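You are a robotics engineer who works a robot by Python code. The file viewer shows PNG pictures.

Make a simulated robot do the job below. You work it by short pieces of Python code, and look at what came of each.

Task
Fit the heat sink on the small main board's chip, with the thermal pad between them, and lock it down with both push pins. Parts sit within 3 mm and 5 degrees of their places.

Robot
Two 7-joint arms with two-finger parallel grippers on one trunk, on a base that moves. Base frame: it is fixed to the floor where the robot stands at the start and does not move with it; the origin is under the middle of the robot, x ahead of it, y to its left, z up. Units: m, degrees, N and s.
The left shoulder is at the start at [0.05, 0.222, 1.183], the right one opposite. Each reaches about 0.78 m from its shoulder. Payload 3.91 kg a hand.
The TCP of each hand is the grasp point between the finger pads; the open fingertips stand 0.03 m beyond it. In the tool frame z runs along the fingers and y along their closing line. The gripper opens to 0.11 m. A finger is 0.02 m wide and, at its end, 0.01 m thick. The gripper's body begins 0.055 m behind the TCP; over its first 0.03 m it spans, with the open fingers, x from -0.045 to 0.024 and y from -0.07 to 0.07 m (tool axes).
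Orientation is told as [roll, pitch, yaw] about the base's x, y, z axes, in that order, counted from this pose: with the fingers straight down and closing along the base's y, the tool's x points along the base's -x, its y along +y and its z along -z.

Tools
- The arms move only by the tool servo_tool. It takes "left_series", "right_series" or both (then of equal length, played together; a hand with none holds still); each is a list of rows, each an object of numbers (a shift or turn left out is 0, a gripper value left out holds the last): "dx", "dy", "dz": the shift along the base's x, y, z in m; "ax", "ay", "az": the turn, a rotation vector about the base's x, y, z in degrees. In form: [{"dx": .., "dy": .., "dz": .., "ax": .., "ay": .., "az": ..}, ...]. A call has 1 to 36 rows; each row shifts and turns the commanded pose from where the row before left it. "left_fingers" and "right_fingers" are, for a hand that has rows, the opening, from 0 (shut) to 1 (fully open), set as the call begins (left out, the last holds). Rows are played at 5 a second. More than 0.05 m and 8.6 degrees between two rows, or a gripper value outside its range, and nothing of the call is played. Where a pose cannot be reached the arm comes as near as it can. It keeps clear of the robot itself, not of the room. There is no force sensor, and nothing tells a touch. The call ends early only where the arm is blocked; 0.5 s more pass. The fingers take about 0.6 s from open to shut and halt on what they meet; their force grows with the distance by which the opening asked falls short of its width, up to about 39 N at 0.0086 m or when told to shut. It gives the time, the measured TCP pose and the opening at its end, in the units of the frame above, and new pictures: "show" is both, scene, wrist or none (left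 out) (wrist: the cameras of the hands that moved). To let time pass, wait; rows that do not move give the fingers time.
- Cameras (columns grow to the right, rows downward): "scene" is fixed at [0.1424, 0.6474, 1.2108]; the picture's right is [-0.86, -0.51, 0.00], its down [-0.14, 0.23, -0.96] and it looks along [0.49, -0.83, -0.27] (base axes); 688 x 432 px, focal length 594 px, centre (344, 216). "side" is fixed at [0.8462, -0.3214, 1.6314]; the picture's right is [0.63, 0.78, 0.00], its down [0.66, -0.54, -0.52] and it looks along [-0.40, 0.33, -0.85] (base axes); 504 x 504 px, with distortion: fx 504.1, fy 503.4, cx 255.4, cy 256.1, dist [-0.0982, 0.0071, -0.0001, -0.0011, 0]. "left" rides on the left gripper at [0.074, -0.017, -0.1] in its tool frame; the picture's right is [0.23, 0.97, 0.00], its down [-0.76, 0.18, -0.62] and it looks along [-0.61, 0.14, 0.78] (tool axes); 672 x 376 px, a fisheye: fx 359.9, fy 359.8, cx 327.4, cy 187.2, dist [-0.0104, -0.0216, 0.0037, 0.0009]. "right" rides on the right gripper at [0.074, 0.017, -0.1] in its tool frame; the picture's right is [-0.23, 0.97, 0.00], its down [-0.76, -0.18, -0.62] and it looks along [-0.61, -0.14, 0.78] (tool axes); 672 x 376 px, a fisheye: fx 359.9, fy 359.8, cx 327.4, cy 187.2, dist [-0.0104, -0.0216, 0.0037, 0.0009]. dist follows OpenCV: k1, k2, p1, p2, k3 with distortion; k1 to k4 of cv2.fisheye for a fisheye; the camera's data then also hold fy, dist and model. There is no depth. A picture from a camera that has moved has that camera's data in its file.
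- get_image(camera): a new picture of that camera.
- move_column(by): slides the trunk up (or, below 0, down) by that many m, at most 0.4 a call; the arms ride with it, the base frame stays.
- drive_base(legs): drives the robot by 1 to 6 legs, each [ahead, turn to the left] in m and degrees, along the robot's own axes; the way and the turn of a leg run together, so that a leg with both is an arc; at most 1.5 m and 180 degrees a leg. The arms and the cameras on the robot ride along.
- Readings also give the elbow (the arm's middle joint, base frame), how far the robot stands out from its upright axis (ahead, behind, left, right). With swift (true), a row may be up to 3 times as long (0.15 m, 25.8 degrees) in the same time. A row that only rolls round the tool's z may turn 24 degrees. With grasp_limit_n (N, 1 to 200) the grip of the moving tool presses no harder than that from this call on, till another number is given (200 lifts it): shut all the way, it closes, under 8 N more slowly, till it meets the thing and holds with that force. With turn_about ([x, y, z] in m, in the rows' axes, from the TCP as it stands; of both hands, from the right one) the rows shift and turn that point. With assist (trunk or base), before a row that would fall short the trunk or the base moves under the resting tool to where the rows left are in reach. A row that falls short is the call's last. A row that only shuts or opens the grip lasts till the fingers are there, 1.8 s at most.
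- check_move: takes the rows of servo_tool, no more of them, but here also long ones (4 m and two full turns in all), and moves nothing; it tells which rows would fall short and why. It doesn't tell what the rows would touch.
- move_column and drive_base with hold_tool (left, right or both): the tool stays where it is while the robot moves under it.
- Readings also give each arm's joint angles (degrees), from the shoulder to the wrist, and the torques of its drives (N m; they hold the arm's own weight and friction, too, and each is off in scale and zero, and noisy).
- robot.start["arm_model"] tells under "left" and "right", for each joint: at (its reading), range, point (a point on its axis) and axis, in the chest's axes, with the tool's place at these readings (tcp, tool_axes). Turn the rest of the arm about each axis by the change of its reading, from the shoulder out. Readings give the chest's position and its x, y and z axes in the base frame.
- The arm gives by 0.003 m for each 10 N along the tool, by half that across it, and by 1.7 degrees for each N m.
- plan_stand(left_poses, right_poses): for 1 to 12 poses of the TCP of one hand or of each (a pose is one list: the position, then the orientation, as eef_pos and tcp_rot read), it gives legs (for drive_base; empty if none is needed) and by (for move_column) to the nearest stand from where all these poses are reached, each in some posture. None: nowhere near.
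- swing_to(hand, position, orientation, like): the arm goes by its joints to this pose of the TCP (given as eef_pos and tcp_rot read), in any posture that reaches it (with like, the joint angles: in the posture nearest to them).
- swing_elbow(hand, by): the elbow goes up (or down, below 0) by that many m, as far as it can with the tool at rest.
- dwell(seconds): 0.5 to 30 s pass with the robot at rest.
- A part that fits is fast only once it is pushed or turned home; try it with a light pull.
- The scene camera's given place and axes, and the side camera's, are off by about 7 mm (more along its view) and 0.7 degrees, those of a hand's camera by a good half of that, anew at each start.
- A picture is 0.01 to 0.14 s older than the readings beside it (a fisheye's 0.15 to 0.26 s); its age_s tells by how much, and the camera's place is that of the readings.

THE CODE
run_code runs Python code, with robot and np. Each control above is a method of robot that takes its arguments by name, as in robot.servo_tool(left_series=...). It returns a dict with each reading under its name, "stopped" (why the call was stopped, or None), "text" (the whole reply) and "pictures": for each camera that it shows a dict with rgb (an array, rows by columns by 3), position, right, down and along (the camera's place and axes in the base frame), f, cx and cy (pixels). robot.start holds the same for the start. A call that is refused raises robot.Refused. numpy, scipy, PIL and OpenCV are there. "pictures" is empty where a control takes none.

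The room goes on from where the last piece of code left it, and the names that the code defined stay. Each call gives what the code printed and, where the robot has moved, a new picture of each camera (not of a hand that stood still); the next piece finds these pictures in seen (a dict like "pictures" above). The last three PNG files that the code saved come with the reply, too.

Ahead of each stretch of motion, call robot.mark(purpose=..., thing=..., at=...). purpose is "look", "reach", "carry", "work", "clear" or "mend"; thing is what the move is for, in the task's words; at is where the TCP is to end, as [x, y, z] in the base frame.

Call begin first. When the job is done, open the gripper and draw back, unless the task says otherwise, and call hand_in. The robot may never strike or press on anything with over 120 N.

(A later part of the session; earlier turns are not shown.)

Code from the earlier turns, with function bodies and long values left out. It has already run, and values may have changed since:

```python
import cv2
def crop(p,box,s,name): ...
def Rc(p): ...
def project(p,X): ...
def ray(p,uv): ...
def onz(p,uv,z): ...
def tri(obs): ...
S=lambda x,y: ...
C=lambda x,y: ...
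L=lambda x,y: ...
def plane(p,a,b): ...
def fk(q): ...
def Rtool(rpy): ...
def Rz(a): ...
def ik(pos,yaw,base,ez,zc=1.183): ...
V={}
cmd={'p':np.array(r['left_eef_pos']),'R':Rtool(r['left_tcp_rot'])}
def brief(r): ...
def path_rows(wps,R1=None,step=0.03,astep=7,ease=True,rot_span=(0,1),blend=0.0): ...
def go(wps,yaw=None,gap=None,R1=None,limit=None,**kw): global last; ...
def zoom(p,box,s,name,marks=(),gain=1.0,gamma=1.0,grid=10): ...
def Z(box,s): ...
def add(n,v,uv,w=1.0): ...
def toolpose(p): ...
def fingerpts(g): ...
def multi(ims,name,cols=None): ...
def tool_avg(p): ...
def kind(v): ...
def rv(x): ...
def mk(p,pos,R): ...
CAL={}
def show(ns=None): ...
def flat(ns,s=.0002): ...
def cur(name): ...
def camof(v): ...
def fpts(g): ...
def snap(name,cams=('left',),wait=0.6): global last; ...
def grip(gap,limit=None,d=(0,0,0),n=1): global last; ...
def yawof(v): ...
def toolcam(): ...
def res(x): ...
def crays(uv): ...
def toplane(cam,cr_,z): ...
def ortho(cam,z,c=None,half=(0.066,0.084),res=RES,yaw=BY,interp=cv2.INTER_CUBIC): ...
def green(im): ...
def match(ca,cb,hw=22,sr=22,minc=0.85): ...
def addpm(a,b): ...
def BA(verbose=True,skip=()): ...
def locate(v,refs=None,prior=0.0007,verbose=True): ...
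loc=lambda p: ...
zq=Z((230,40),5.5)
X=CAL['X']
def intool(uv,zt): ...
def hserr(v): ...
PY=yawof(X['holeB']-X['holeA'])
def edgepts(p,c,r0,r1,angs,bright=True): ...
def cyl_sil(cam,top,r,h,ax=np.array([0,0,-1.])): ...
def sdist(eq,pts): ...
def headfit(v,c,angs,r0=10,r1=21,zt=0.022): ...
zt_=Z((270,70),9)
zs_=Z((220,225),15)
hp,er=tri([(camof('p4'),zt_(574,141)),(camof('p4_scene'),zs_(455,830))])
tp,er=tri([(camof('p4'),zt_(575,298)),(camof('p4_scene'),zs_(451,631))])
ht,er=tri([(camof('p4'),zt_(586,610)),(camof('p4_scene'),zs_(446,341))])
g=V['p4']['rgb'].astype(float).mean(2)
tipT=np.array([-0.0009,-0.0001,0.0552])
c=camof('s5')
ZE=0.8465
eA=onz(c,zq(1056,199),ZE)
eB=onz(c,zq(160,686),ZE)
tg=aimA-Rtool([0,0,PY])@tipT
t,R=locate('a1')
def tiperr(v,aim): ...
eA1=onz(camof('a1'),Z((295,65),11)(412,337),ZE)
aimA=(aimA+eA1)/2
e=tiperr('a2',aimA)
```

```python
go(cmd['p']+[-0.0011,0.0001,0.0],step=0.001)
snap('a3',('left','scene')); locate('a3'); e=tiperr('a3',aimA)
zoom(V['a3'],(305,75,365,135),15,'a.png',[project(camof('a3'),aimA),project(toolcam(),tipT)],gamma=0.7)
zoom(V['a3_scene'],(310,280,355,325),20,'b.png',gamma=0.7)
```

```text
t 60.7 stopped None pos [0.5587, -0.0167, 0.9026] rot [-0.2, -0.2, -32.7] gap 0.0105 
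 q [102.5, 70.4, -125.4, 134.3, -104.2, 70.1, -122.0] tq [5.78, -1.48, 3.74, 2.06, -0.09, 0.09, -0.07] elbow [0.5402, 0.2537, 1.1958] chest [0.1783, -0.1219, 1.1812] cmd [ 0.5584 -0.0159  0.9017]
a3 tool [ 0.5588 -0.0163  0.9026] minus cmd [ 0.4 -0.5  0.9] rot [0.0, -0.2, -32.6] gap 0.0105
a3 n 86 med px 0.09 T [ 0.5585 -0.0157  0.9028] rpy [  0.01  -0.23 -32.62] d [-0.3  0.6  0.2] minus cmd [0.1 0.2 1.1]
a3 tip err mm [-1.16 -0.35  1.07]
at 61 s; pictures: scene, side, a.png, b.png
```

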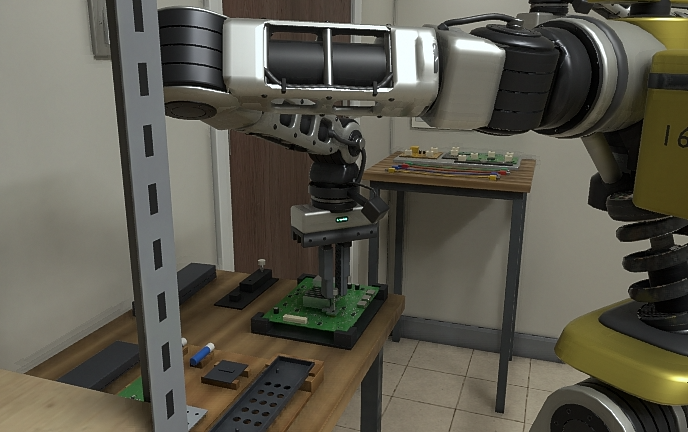

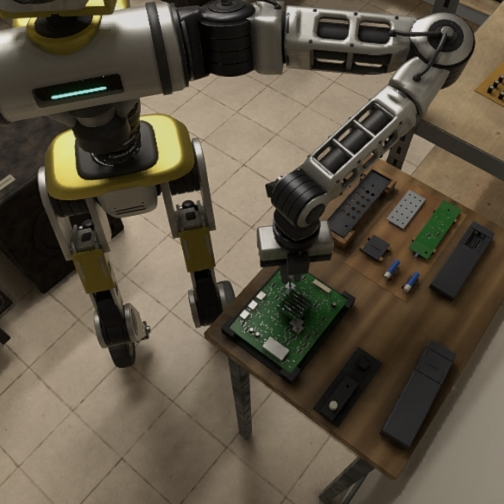

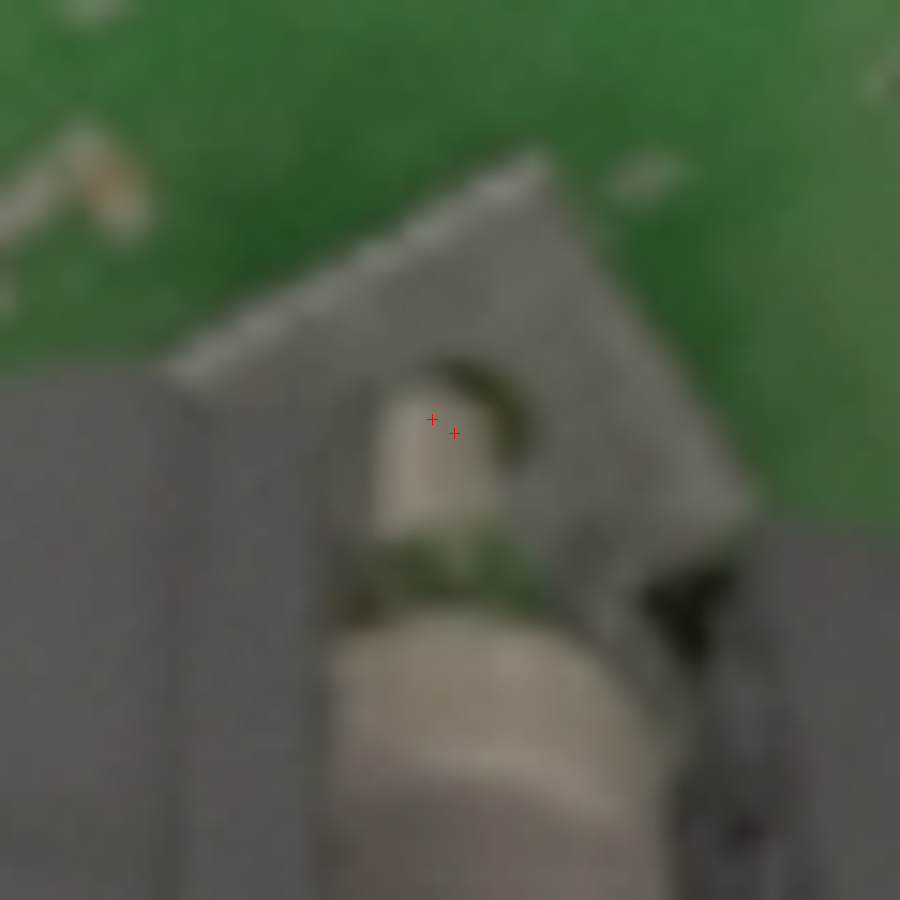

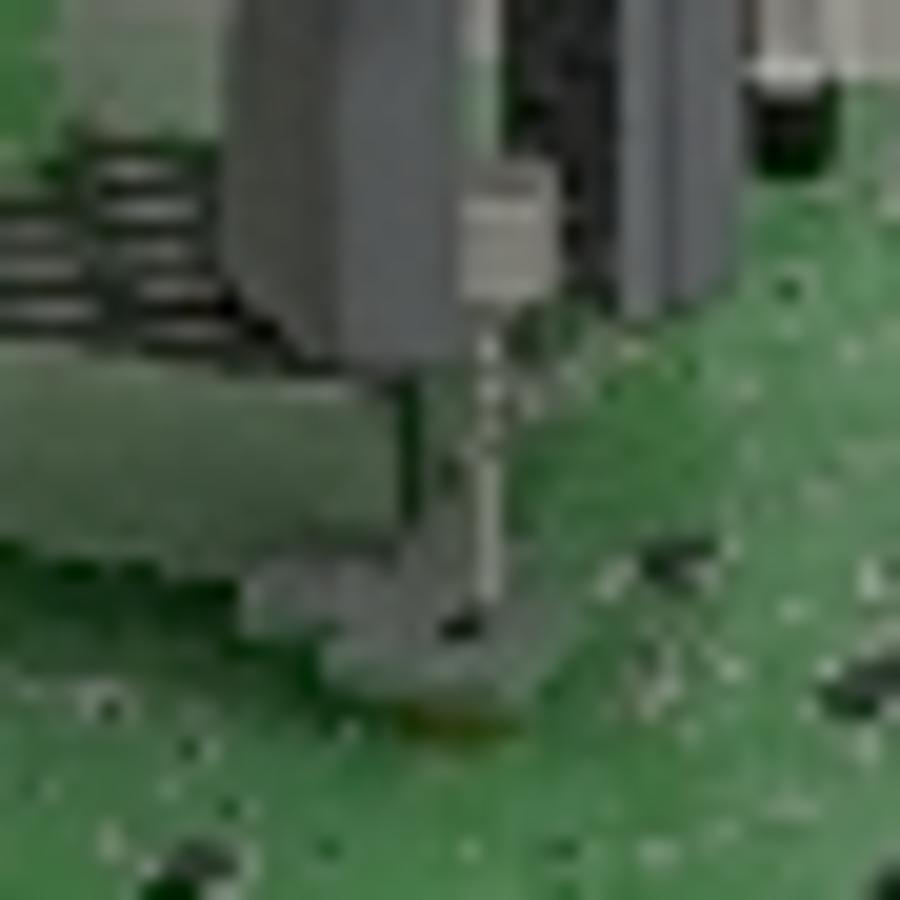

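```python
go(cmd['p']+[0.0002,0.0002,-0.0006],step=0.001)
snap('a4',('left','scene')); locate('a4'); e=tiperr('a4',aimA)
zoom(V['a4'],(305,75,365,135),15,'a.png',[project(camof('a4'),aimA),project(toolcam(),tipT)],gamma=0.7)
zoom(V['a4_scene'],(310,280,355,325),20,'b.png',gamma=0.7)
```

```text
t 61.6 stopped None pos [0.5588, -0.0165, 0.9025] rot [0.0, -0.2, -32.6] gap 0.0105 
 q [102.5, 70.5, -125.4, 134.3, -104.1, 70.1, -122.0] tq [6.94, -2.38, 2.96, 1.82, 0.0, 0.05, -0.05] elbow [0.5413, 0.2536, 1.1937] chest [0.1783, -0.1219, 1.1812] cmd [ 0.5586 -0.0157  0.9011]
a4 tool [ 0.5588 -0.0163  0.9027] minus cmd [ 0.2 -0.7  1.6] rot [0.0, -0.2, -32.6] gap 0.0105
a4 n 86 med px 0.11 T [ 0.5586 -0.0157  0.9028] rpy [ -0.02  -0.27 -32.61] d [-0.2  0.7  0.1] minus cmd [0.  0.  1.7]
a4 tip err mm [-1.03 -0.35  1.08]
at 62 s; pictures: scene, side, a.png, b.png
```

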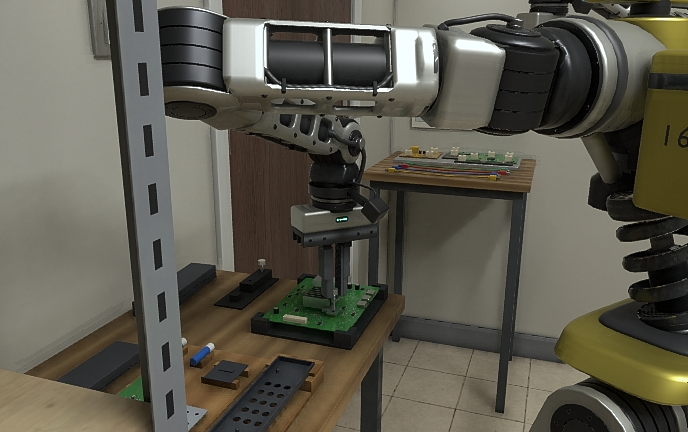

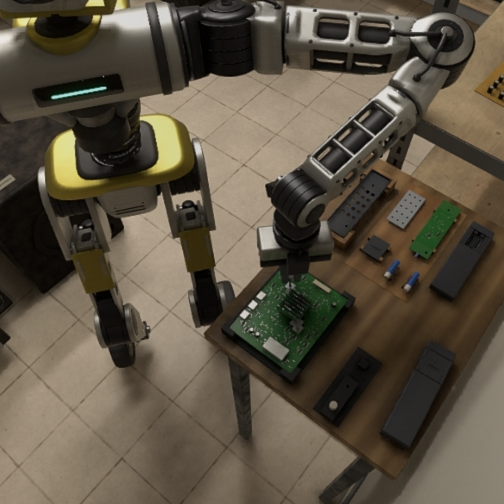

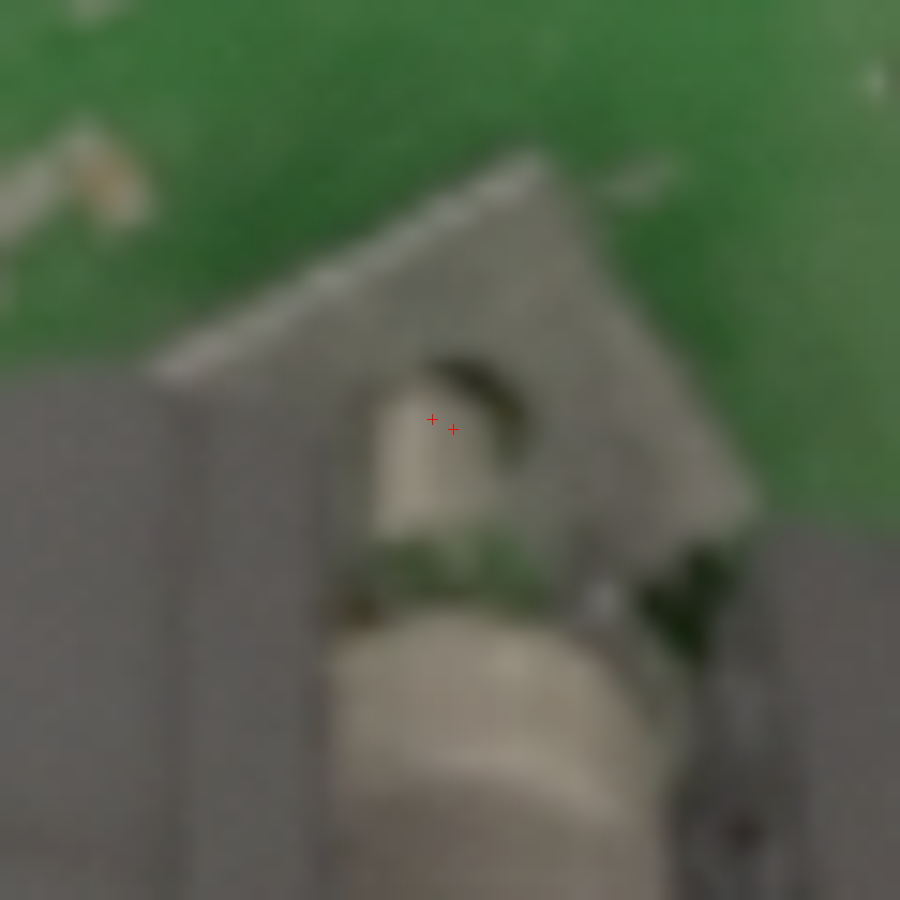

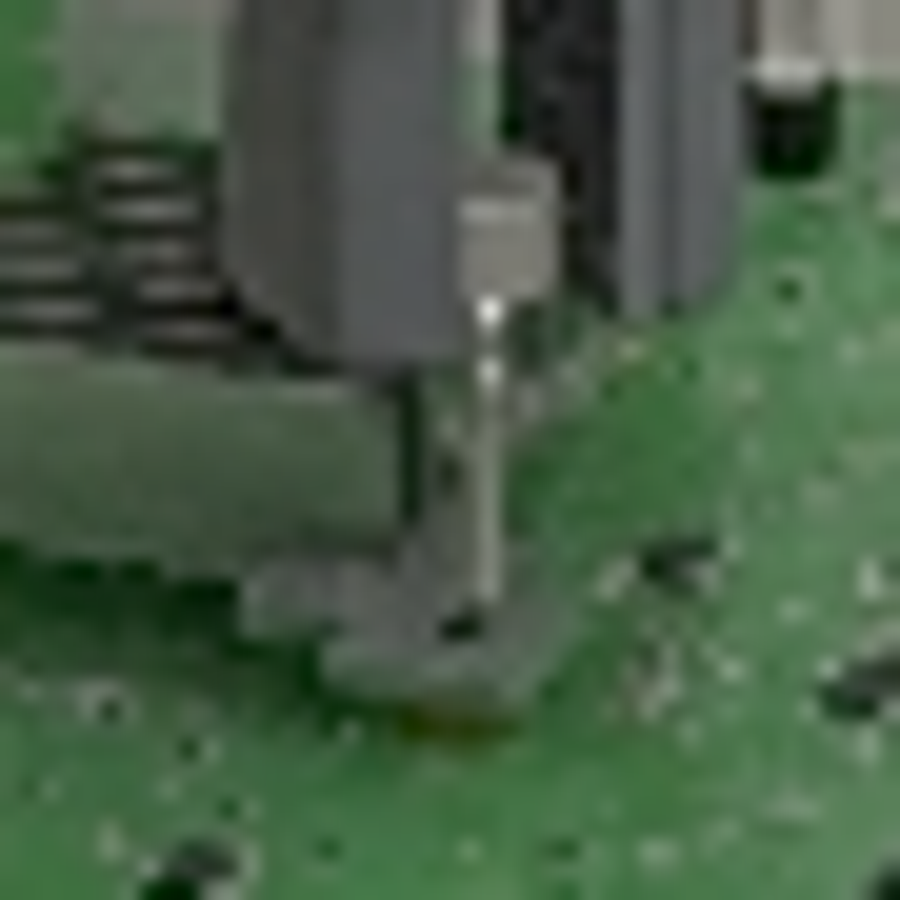

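```python
go(cmd['p']+[0.0005,0.0002,0.0],step=0.001)
snap('a5',('left','scene')); locate('a5'); e=tiperr('a5',aimA)
zoom(V['a5'],(305,75,365,135),15,'a.png',[project(camof('a5'),aimA),project(toolcam(),tipT)],gamma=0.7)
zoom(V['a5_scene'],(310,280,355,325),20,'b.png',gamma=0.7)
```

```text
t 62.7 stopped None pos [0.5591, -0.0162, 0.9025] rot [-0.1, -0.1, -32.7] gap 0.0105 
 q [102.5, 70.6, -125.4, 134.1, -104.1, 70.1, -122.3] tq [6.65, -1.7, 3.91, 1.18, 0.1, 0.04, -0.05] elbow [0.5431, 0.2537, 1.1904] chest [0.1783, -0.1219, 1.1812] cmd [ 0.5591 -0.0155  0.9011]
a5 tool [ 0.5594 -0.0159  0.9025] minus cmd [ 0.3 -0.4  1.4] rot [-0.1, -0.2, -32.5] gap 0.0105
a5 n 87 med px 0.11 T [ 0.5595 -0.0152  0.9028] rpy [  0.01  -0.24 -32.59] d [0.2 0.7 0.4] minus cmd [0.4 0.3 1.7]
a5 tip err mm [-0.13  0.16  1.14]
at 63 s; pictures: scene, side, a.png, b.png
```

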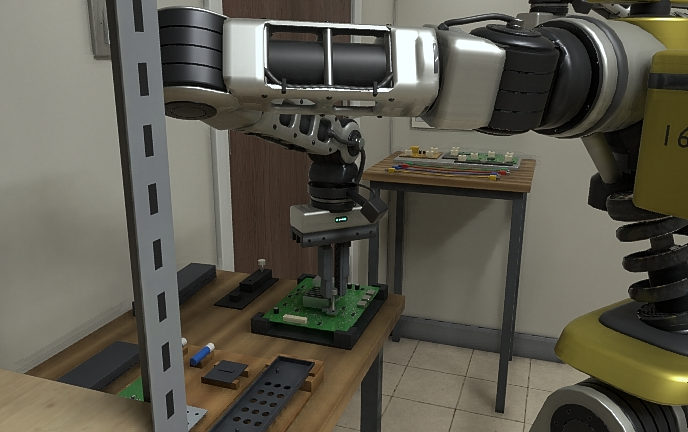

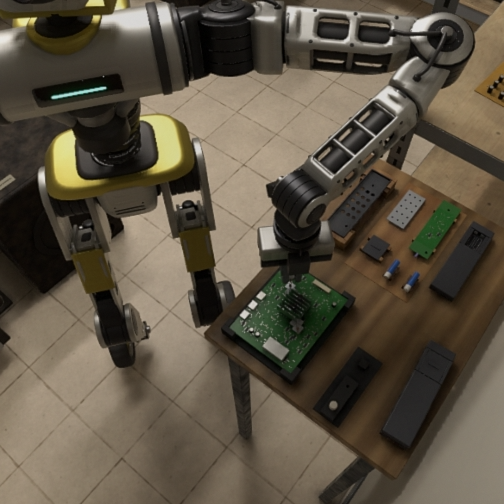

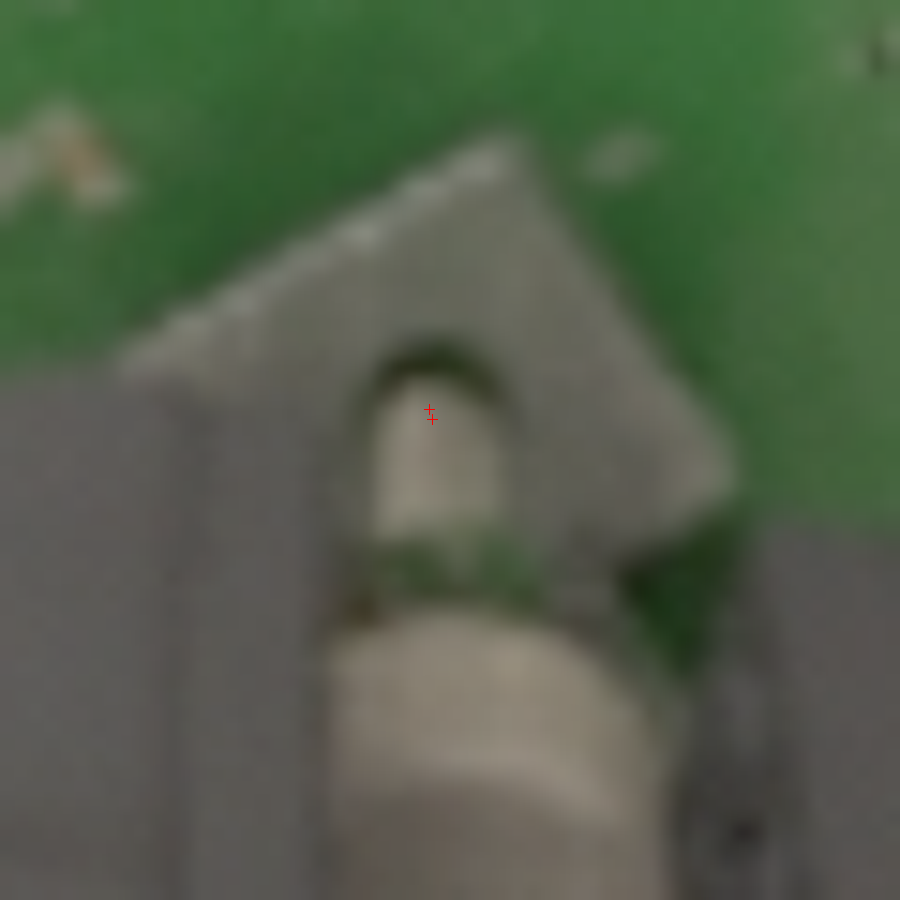

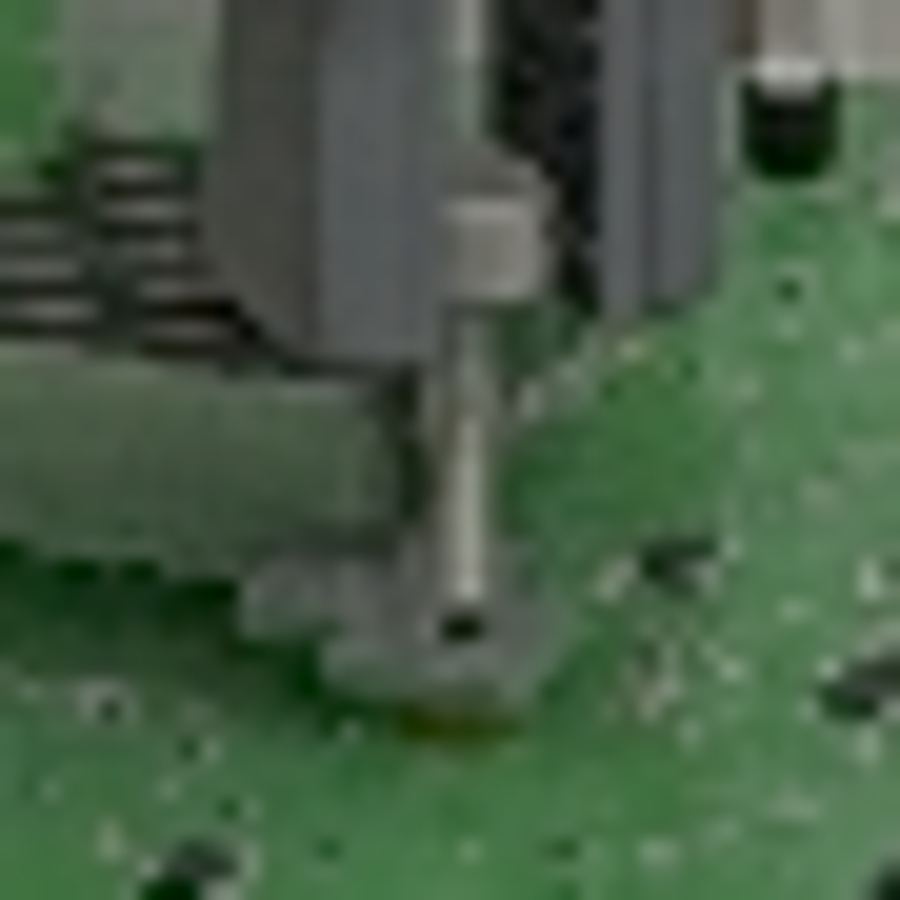

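```python
robot.mark(purpose='work',thing='first push pin',at=[0.5596,-0.0154,0.886])
go(cmd['p']+[-0.0002,-0.0001,-0.008],step=0.002)
snap('a6',('left','scene')); locate('a6'); e=tiperr('a6',aimA)
zoom(V['a6'],(295,75,385,165),11,'a.png',[project(camof('a6'),aimA),project(toolcam(),tipT)],gamma=0.7)
zoom(V['a6_scene'],(295,275,365,330),15,'b.png',gamma=0.7)
```

```text
t 65.0 stopped None pos [0.5596, -0.0167, 0.8959] rot [-0.1, -0.2, -32.5] gap 0.0105 
 q [98.3, 70.5, -122.6, 133.4, -105.8, 70.1, -122.2] tq [5.89, -2.26, 3.58, 1.61, -0.03, 0.04, -0.04] elbow [0.5417, 0.252, 1.1888] chest [0.1779, -0.1226, 1.1814] cmd [ 0.5589 -0.0156  0.8931]
a6 tool [ 0.56   -0.017   0.8954] minus cmd [ 1.1 -1.4  2.3] rot [-0.1, -0.2, -32.5] gap 0.0105
a6 n 80 med px 0.11 T [ 0.5598 -0.0157  0.8956] rpy [ -0.03  -0.25 -32.63] d [-0.2  1.2  0.3] minus cmd [ 0.9 -0.2  2.5]
a6 tip err mm [ 0.11 -0.39 -6.05]
at 66 s; pictures: scene, left, side, a.png, b.png
```

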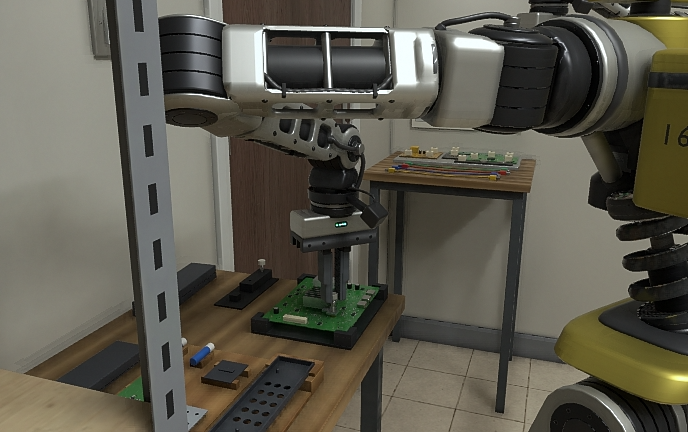

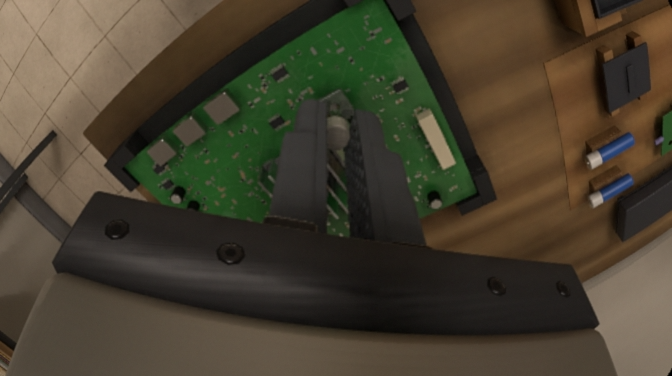

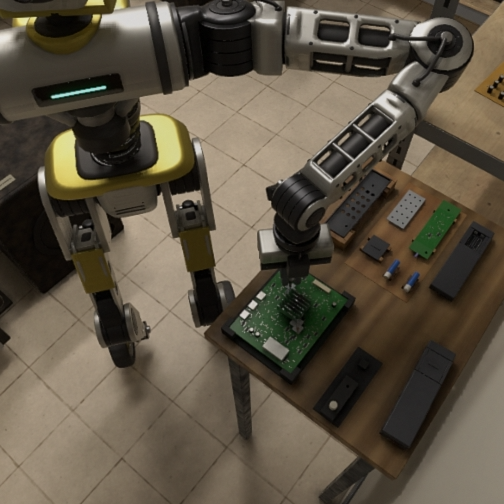

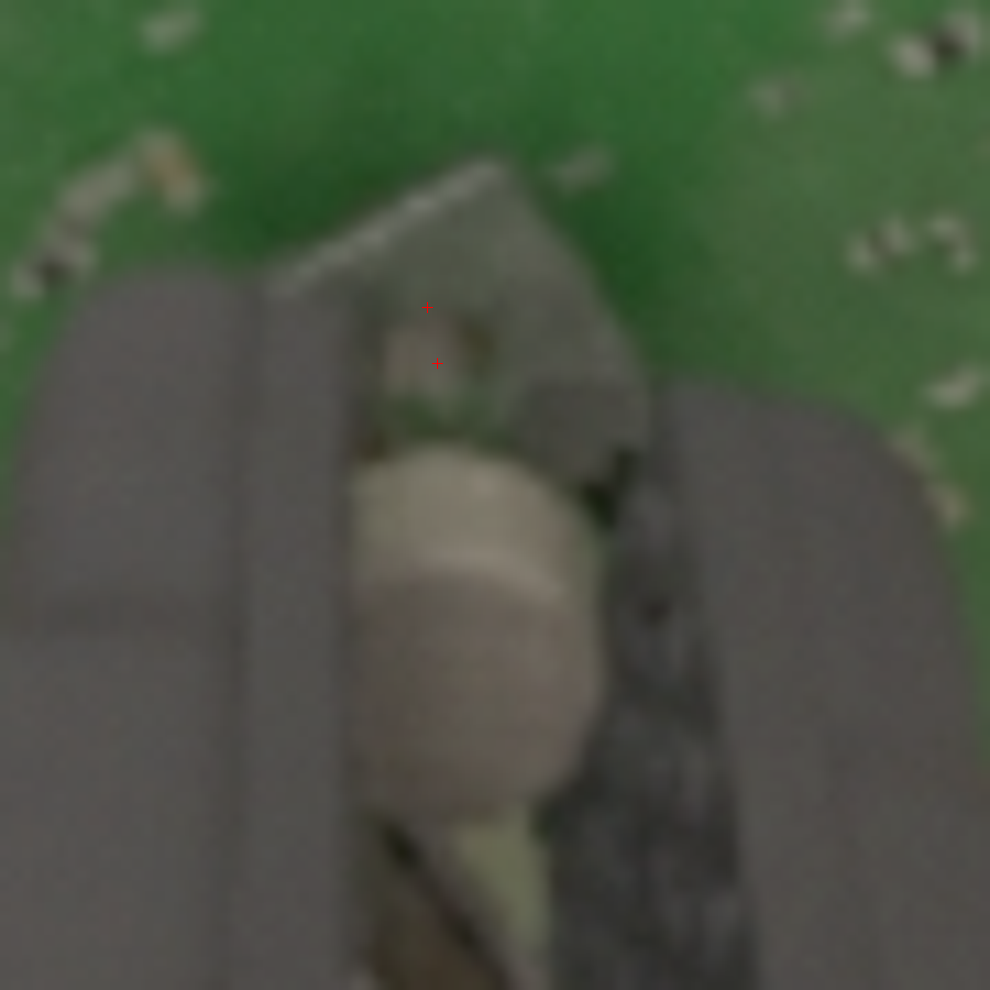

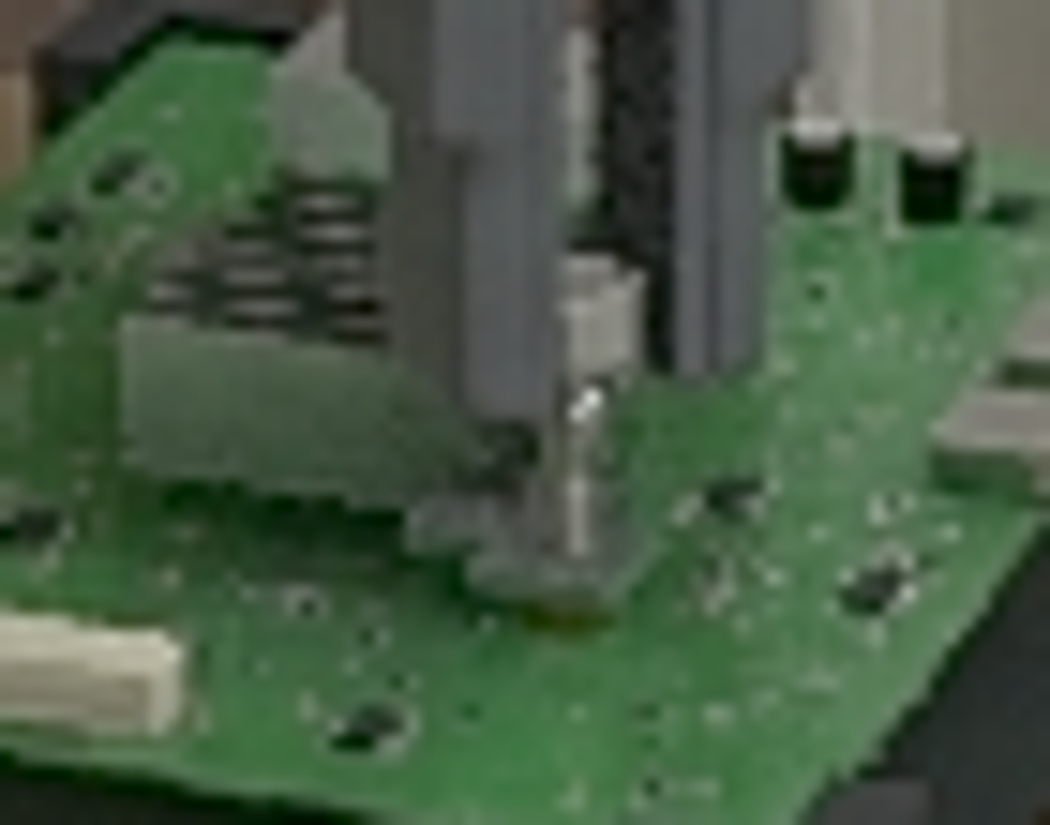

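```python
go(cmd['p']+[-0.0001,0.0003,-0.009],step=0.003)
snap('a7',('left','scene')); locate('a7'); e=tiperr('a7',aimA)
zoom(V['a7'],(295,75,385,165),11,'a.png',[project(camof('a7'),aimA),project(toolcam(),tipT)],gamma=0.7)
zoom(V['a7_scene'],(295,275,365,330),15,'b.png',gamma=0.7)
```

```text
t 66.8 stopped None pos [0.56, -0.0159, 0.8883] rot [0.1, -0.4, -32.7] gap 0.0105 
 q [97.1, 70.3, -123.0, 133.0, -107.2, 69.2, -121.8] tq [4.39, -1.41, 1.94, 1.99, 0.14, 0.02, -0.1] elbow [0.5419, 0.2537, 1.1861] chest [0.178, -0.1228, 1.1814] cmd [ 0.5588 -0.0153  0.8841]
a7 tool [ 0.5596 -0.0154  0.8881] minus cmd [ 0.8 -0.1  4. ] rot [0.0, -0.2, -32.6] gap 0.0105
a7 n 68 med px 0.10 T [ 0.5601 -0.0157  0.8889] rpy [  0.02  -0.29 -32.58] d [ 0.5 -0.3  0.8] minus cmd [ 1.3 -0.4  4.8]
a7 tip err mm [  0.44  -0.36 -12.79]
at 67 s; pictures: scene, left, side, a.png, b.png
```

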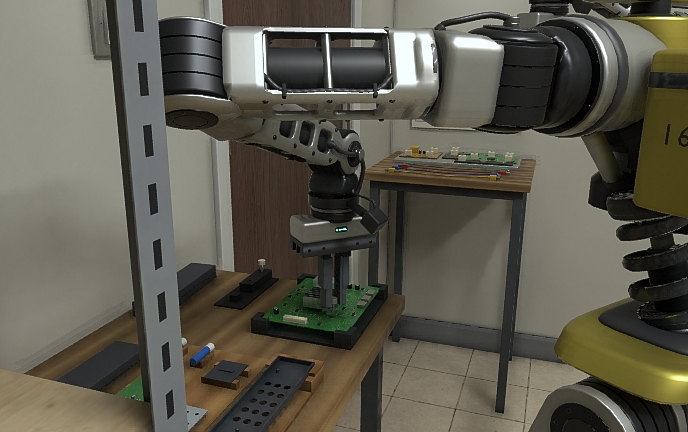

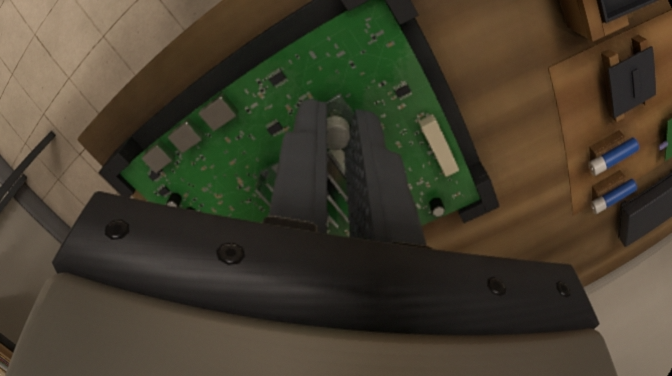

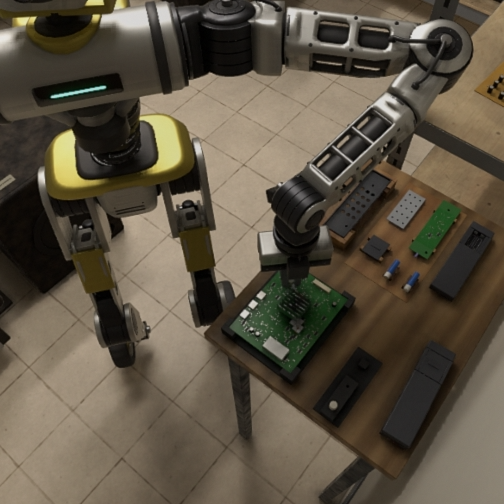

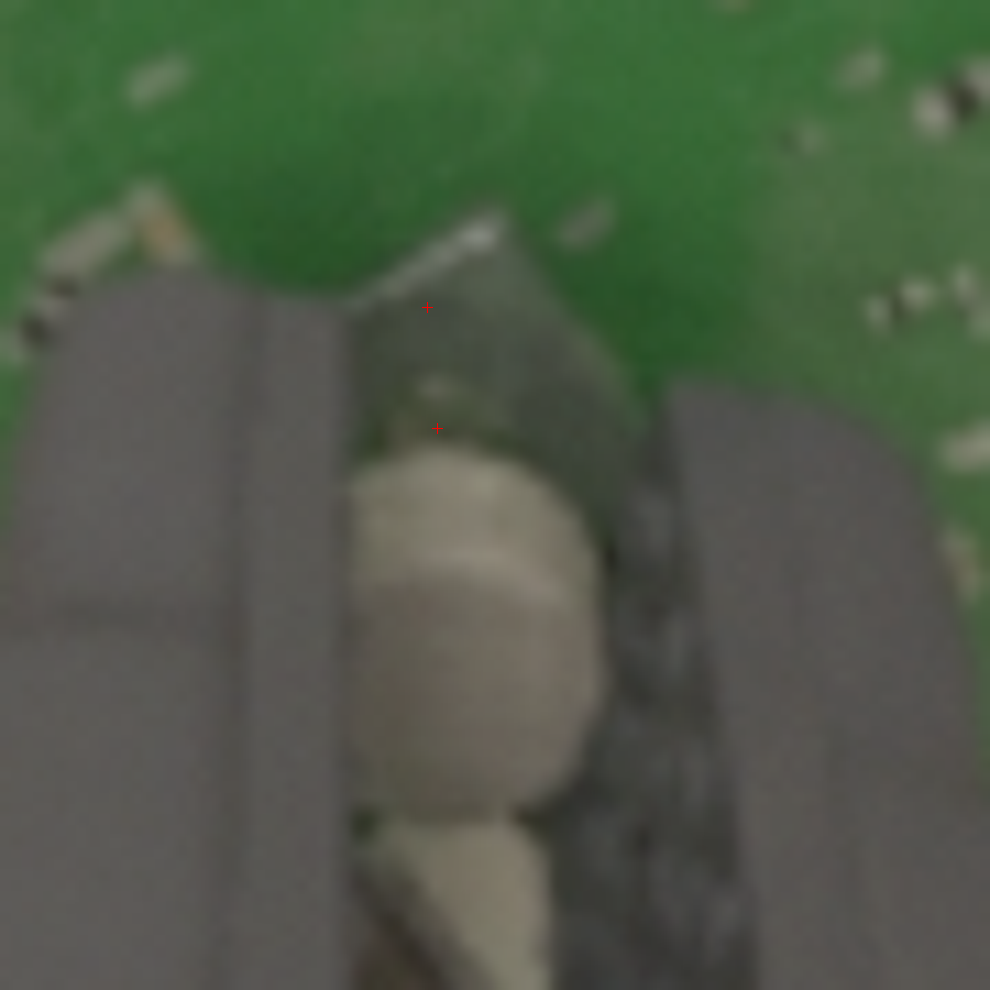

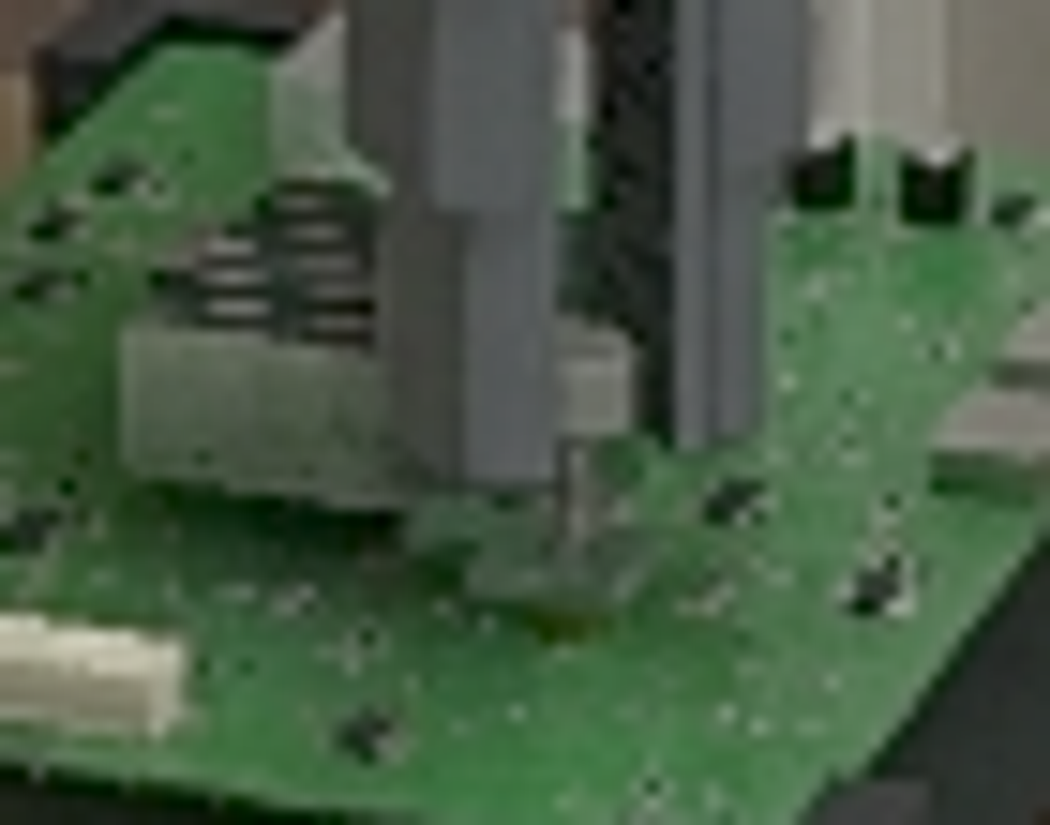

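```python
def shift(a,b,box):
    A=a['rgb'][box[1]:box[3],box[0]:box[2]].astype(np.float32).mean(2);B=b['rgb'][box[1]:box[3],box[0]:box[2]].astype(np.float32).mean(2)
    M=np.eye(2,3,dtype=np.float32); cv2.findTransformECC(A,B,M,cv2.MOTION_TRANSLATION,(3,100,1e-5),None,3); return M[:,2].round(2)
def boardshift(v): print(v,'board shift px',[shift(V['a5_scene'],V[v+'_scene'],b) for b in ((278,308,312,328),(352,292,374,312),(248,318,275,338))])
boardshift('a6');boardshift('a7')
go(cmd['p']+[-0.0002,0.0002,-0.003],step=0.002)
snap('a8',('left','scene')); locate('a8'); e=tiperr('a8',aimA); boardshift('a8')
zoom(V['a8'],(295,75,385,165),11,'a.png',[project(camof('a8'),aimA),project(toolcam(),tipT)],gamma=0.7)
zoom(V['a8_scene'],(295,275,365,330),15,'b.png',gamma=0.7)
```

```text
a6 board shift px [array([0.06, 0.04], dtype=float32), array([-0.02,  0.02], dtype=float32), array([-0.  , -0.02], dtype=float32)]
a7 board shift px [array([0.15, 0.31], dtype=float32), array([0.18, 0.3 ], dtype=float32), array([0.04, 0.  ], dtype=float32)]
t 68.0 stopped None pos [0.5599, -0.0158, 0.8883] rot [0.1, -0.5, -32.7] gap 0.0105 
 q [97.0, 70.4, -122.9, 133.0, -107.4, 69.1, -121.8] tq [1.98, -2.23, 0.56, 0.4, 0.01, -0.25, -0.03] elbow [0.5439, 0.2544, 1.1843] chest [0.1777, -0.1229, 1.1814] cmd [ 0.5586 -0.0151  0.8811]
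a8 tool [ 0.5594 -0.016   0.8885] minus cmd [ 0.8 -0.9  7.4] rot [0.1, -0.5, -32.7] gap 0.0105
a8 n 68 med px 0.10 T [ 0.5599 -0.0157  0.8889] rpy [  0.08  -0.52 -32.62] d [0.5 0.4 0.4] minus cmd [ 1.3 -0.6  7.8]
a8 tip err mm [  0.5   -0.38 -12.84]
a8 board shift px [array([0.16, 0.32], dtype=float32), array([0.08, 0.28], dtype=float32), array([ 0.02, -0.03], dtype=float32)]
at 69 s; pictures: scene, side, a.png, b.png
```

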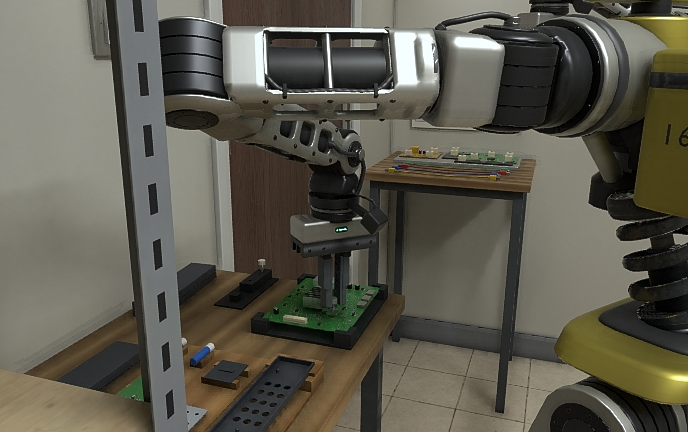

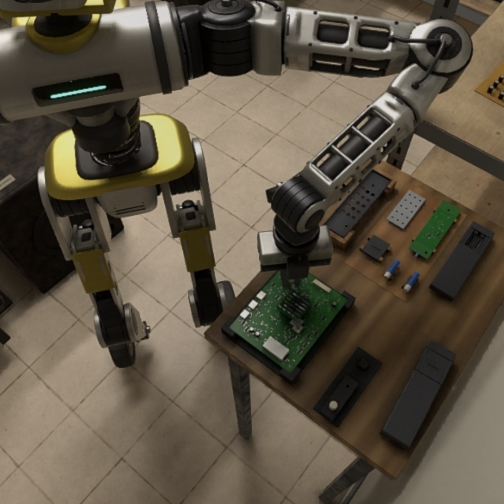

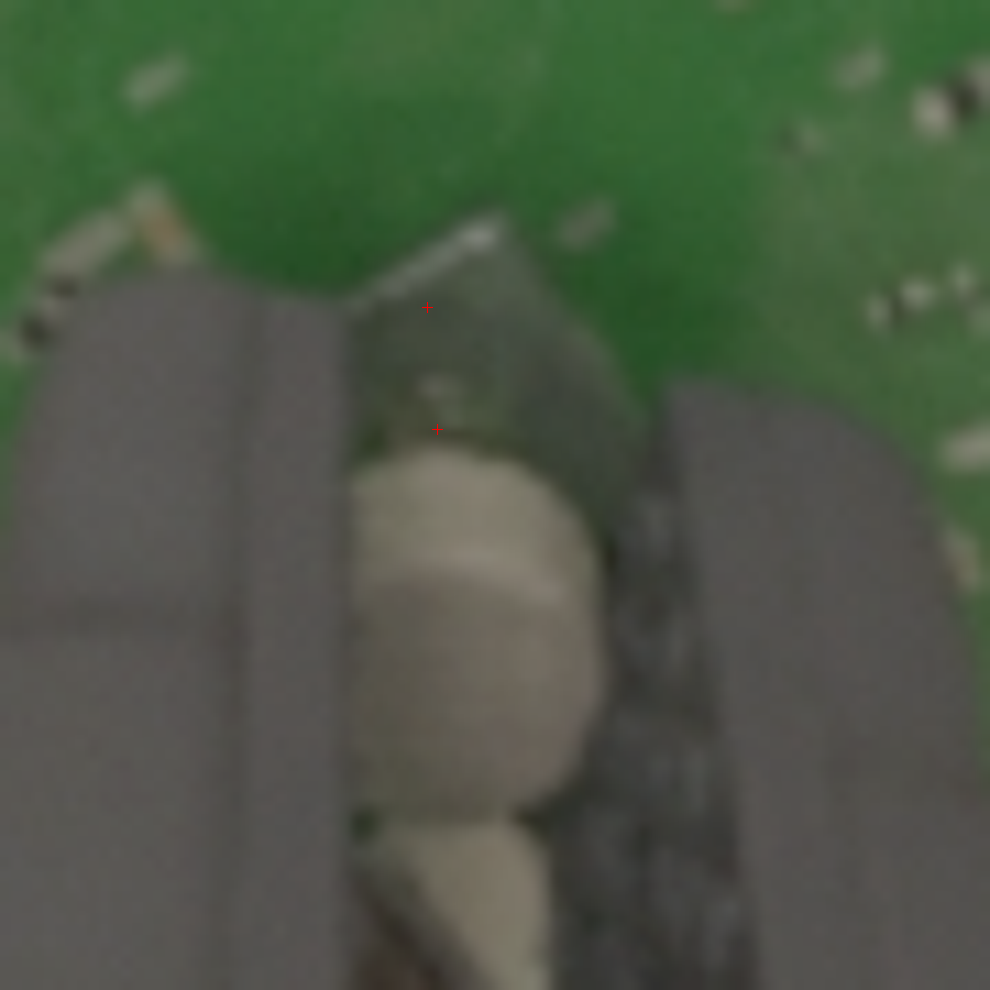

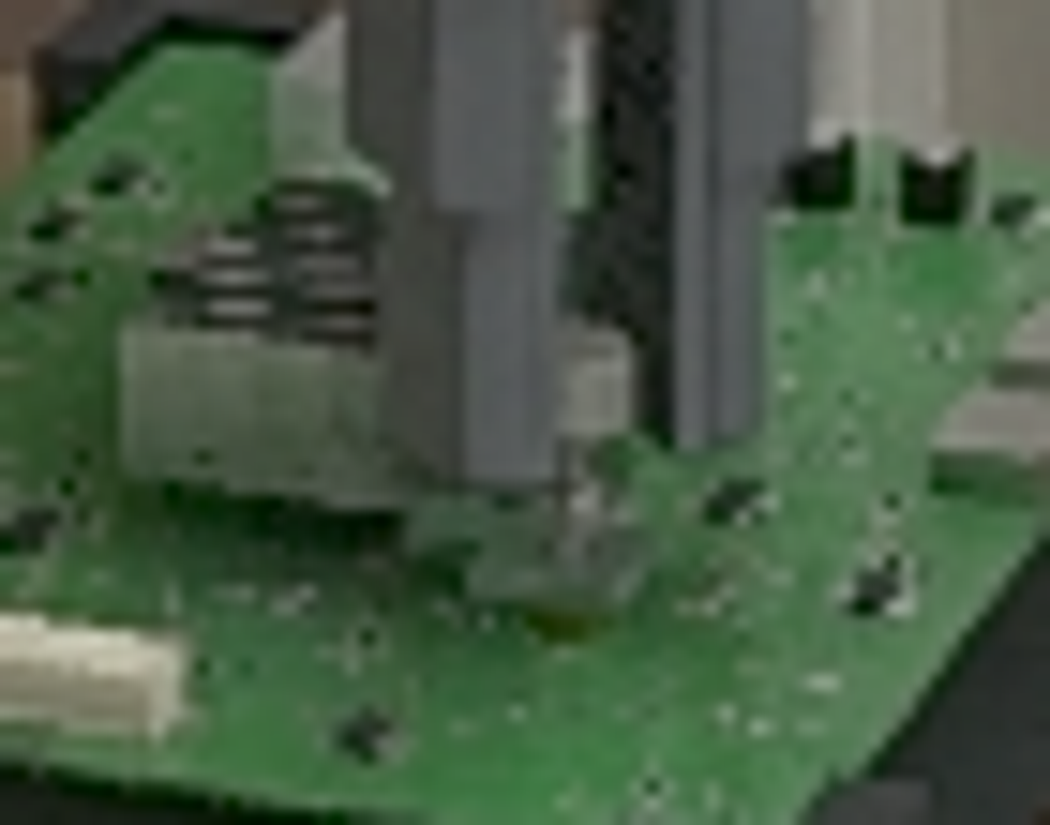

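```python
snap('a8',('side',),wait=0)
for b in ((262,335,292,364),(236,305,262,335),(296,330,325,350),(310,372,380,425),(220,322,240,345)): print(b,shift(V['a1_side'],V['a8_side'],b),shift(V['side'],V['a1_side'],b))
for b in ((278,308,312,328),(352,292,374,312),(248,318,275,338),(330,325,360,350)): print(b,shift(V['a5_scene'],V['a8_scene'],b),shift(V['scene'],V['a5_scene'],b))
multi([zoom(V[k],(240,270,400,360),8,None,gamma=0.7) for k in ('a5_scene','a8_scene')],'a.png',1)
multi([zoom(V[k],(215,270,360,385),6,None,gamma=0.7) for k in ('a1_side','a8_side')],'b.png',2)
```

```text
(262, 335, 292, 364) [ 0.22 -0.38] [-0.46  0.29]
(236, 305, 262, 335) [ 0.13 -0.51] [-0.26  0.19]
(296, 330, 325, 350) [-0.08 -0.2 ] [0.03 0.36]
(310, 372, 380, 425) [-0.2  -0.05] [ 0.15 -0.33]
(220, 322, 240, 345) [-0.05 -0.24] [-0.2   0.06]
(278, 308, 312, 328) [0.16 0.32] [0.18 0.24]
(352, 292, 374, 312) [0.08 0.28] [ 0.29 -0.12]
(248, 318, 275, 338) [ 0.02 -0.03] [-0.03 -0.1 ]
(330, 325, 360, 350) [0.  0.1] [-0.09 -0.11]
at 69 s; pictures: a.png, b.png
```

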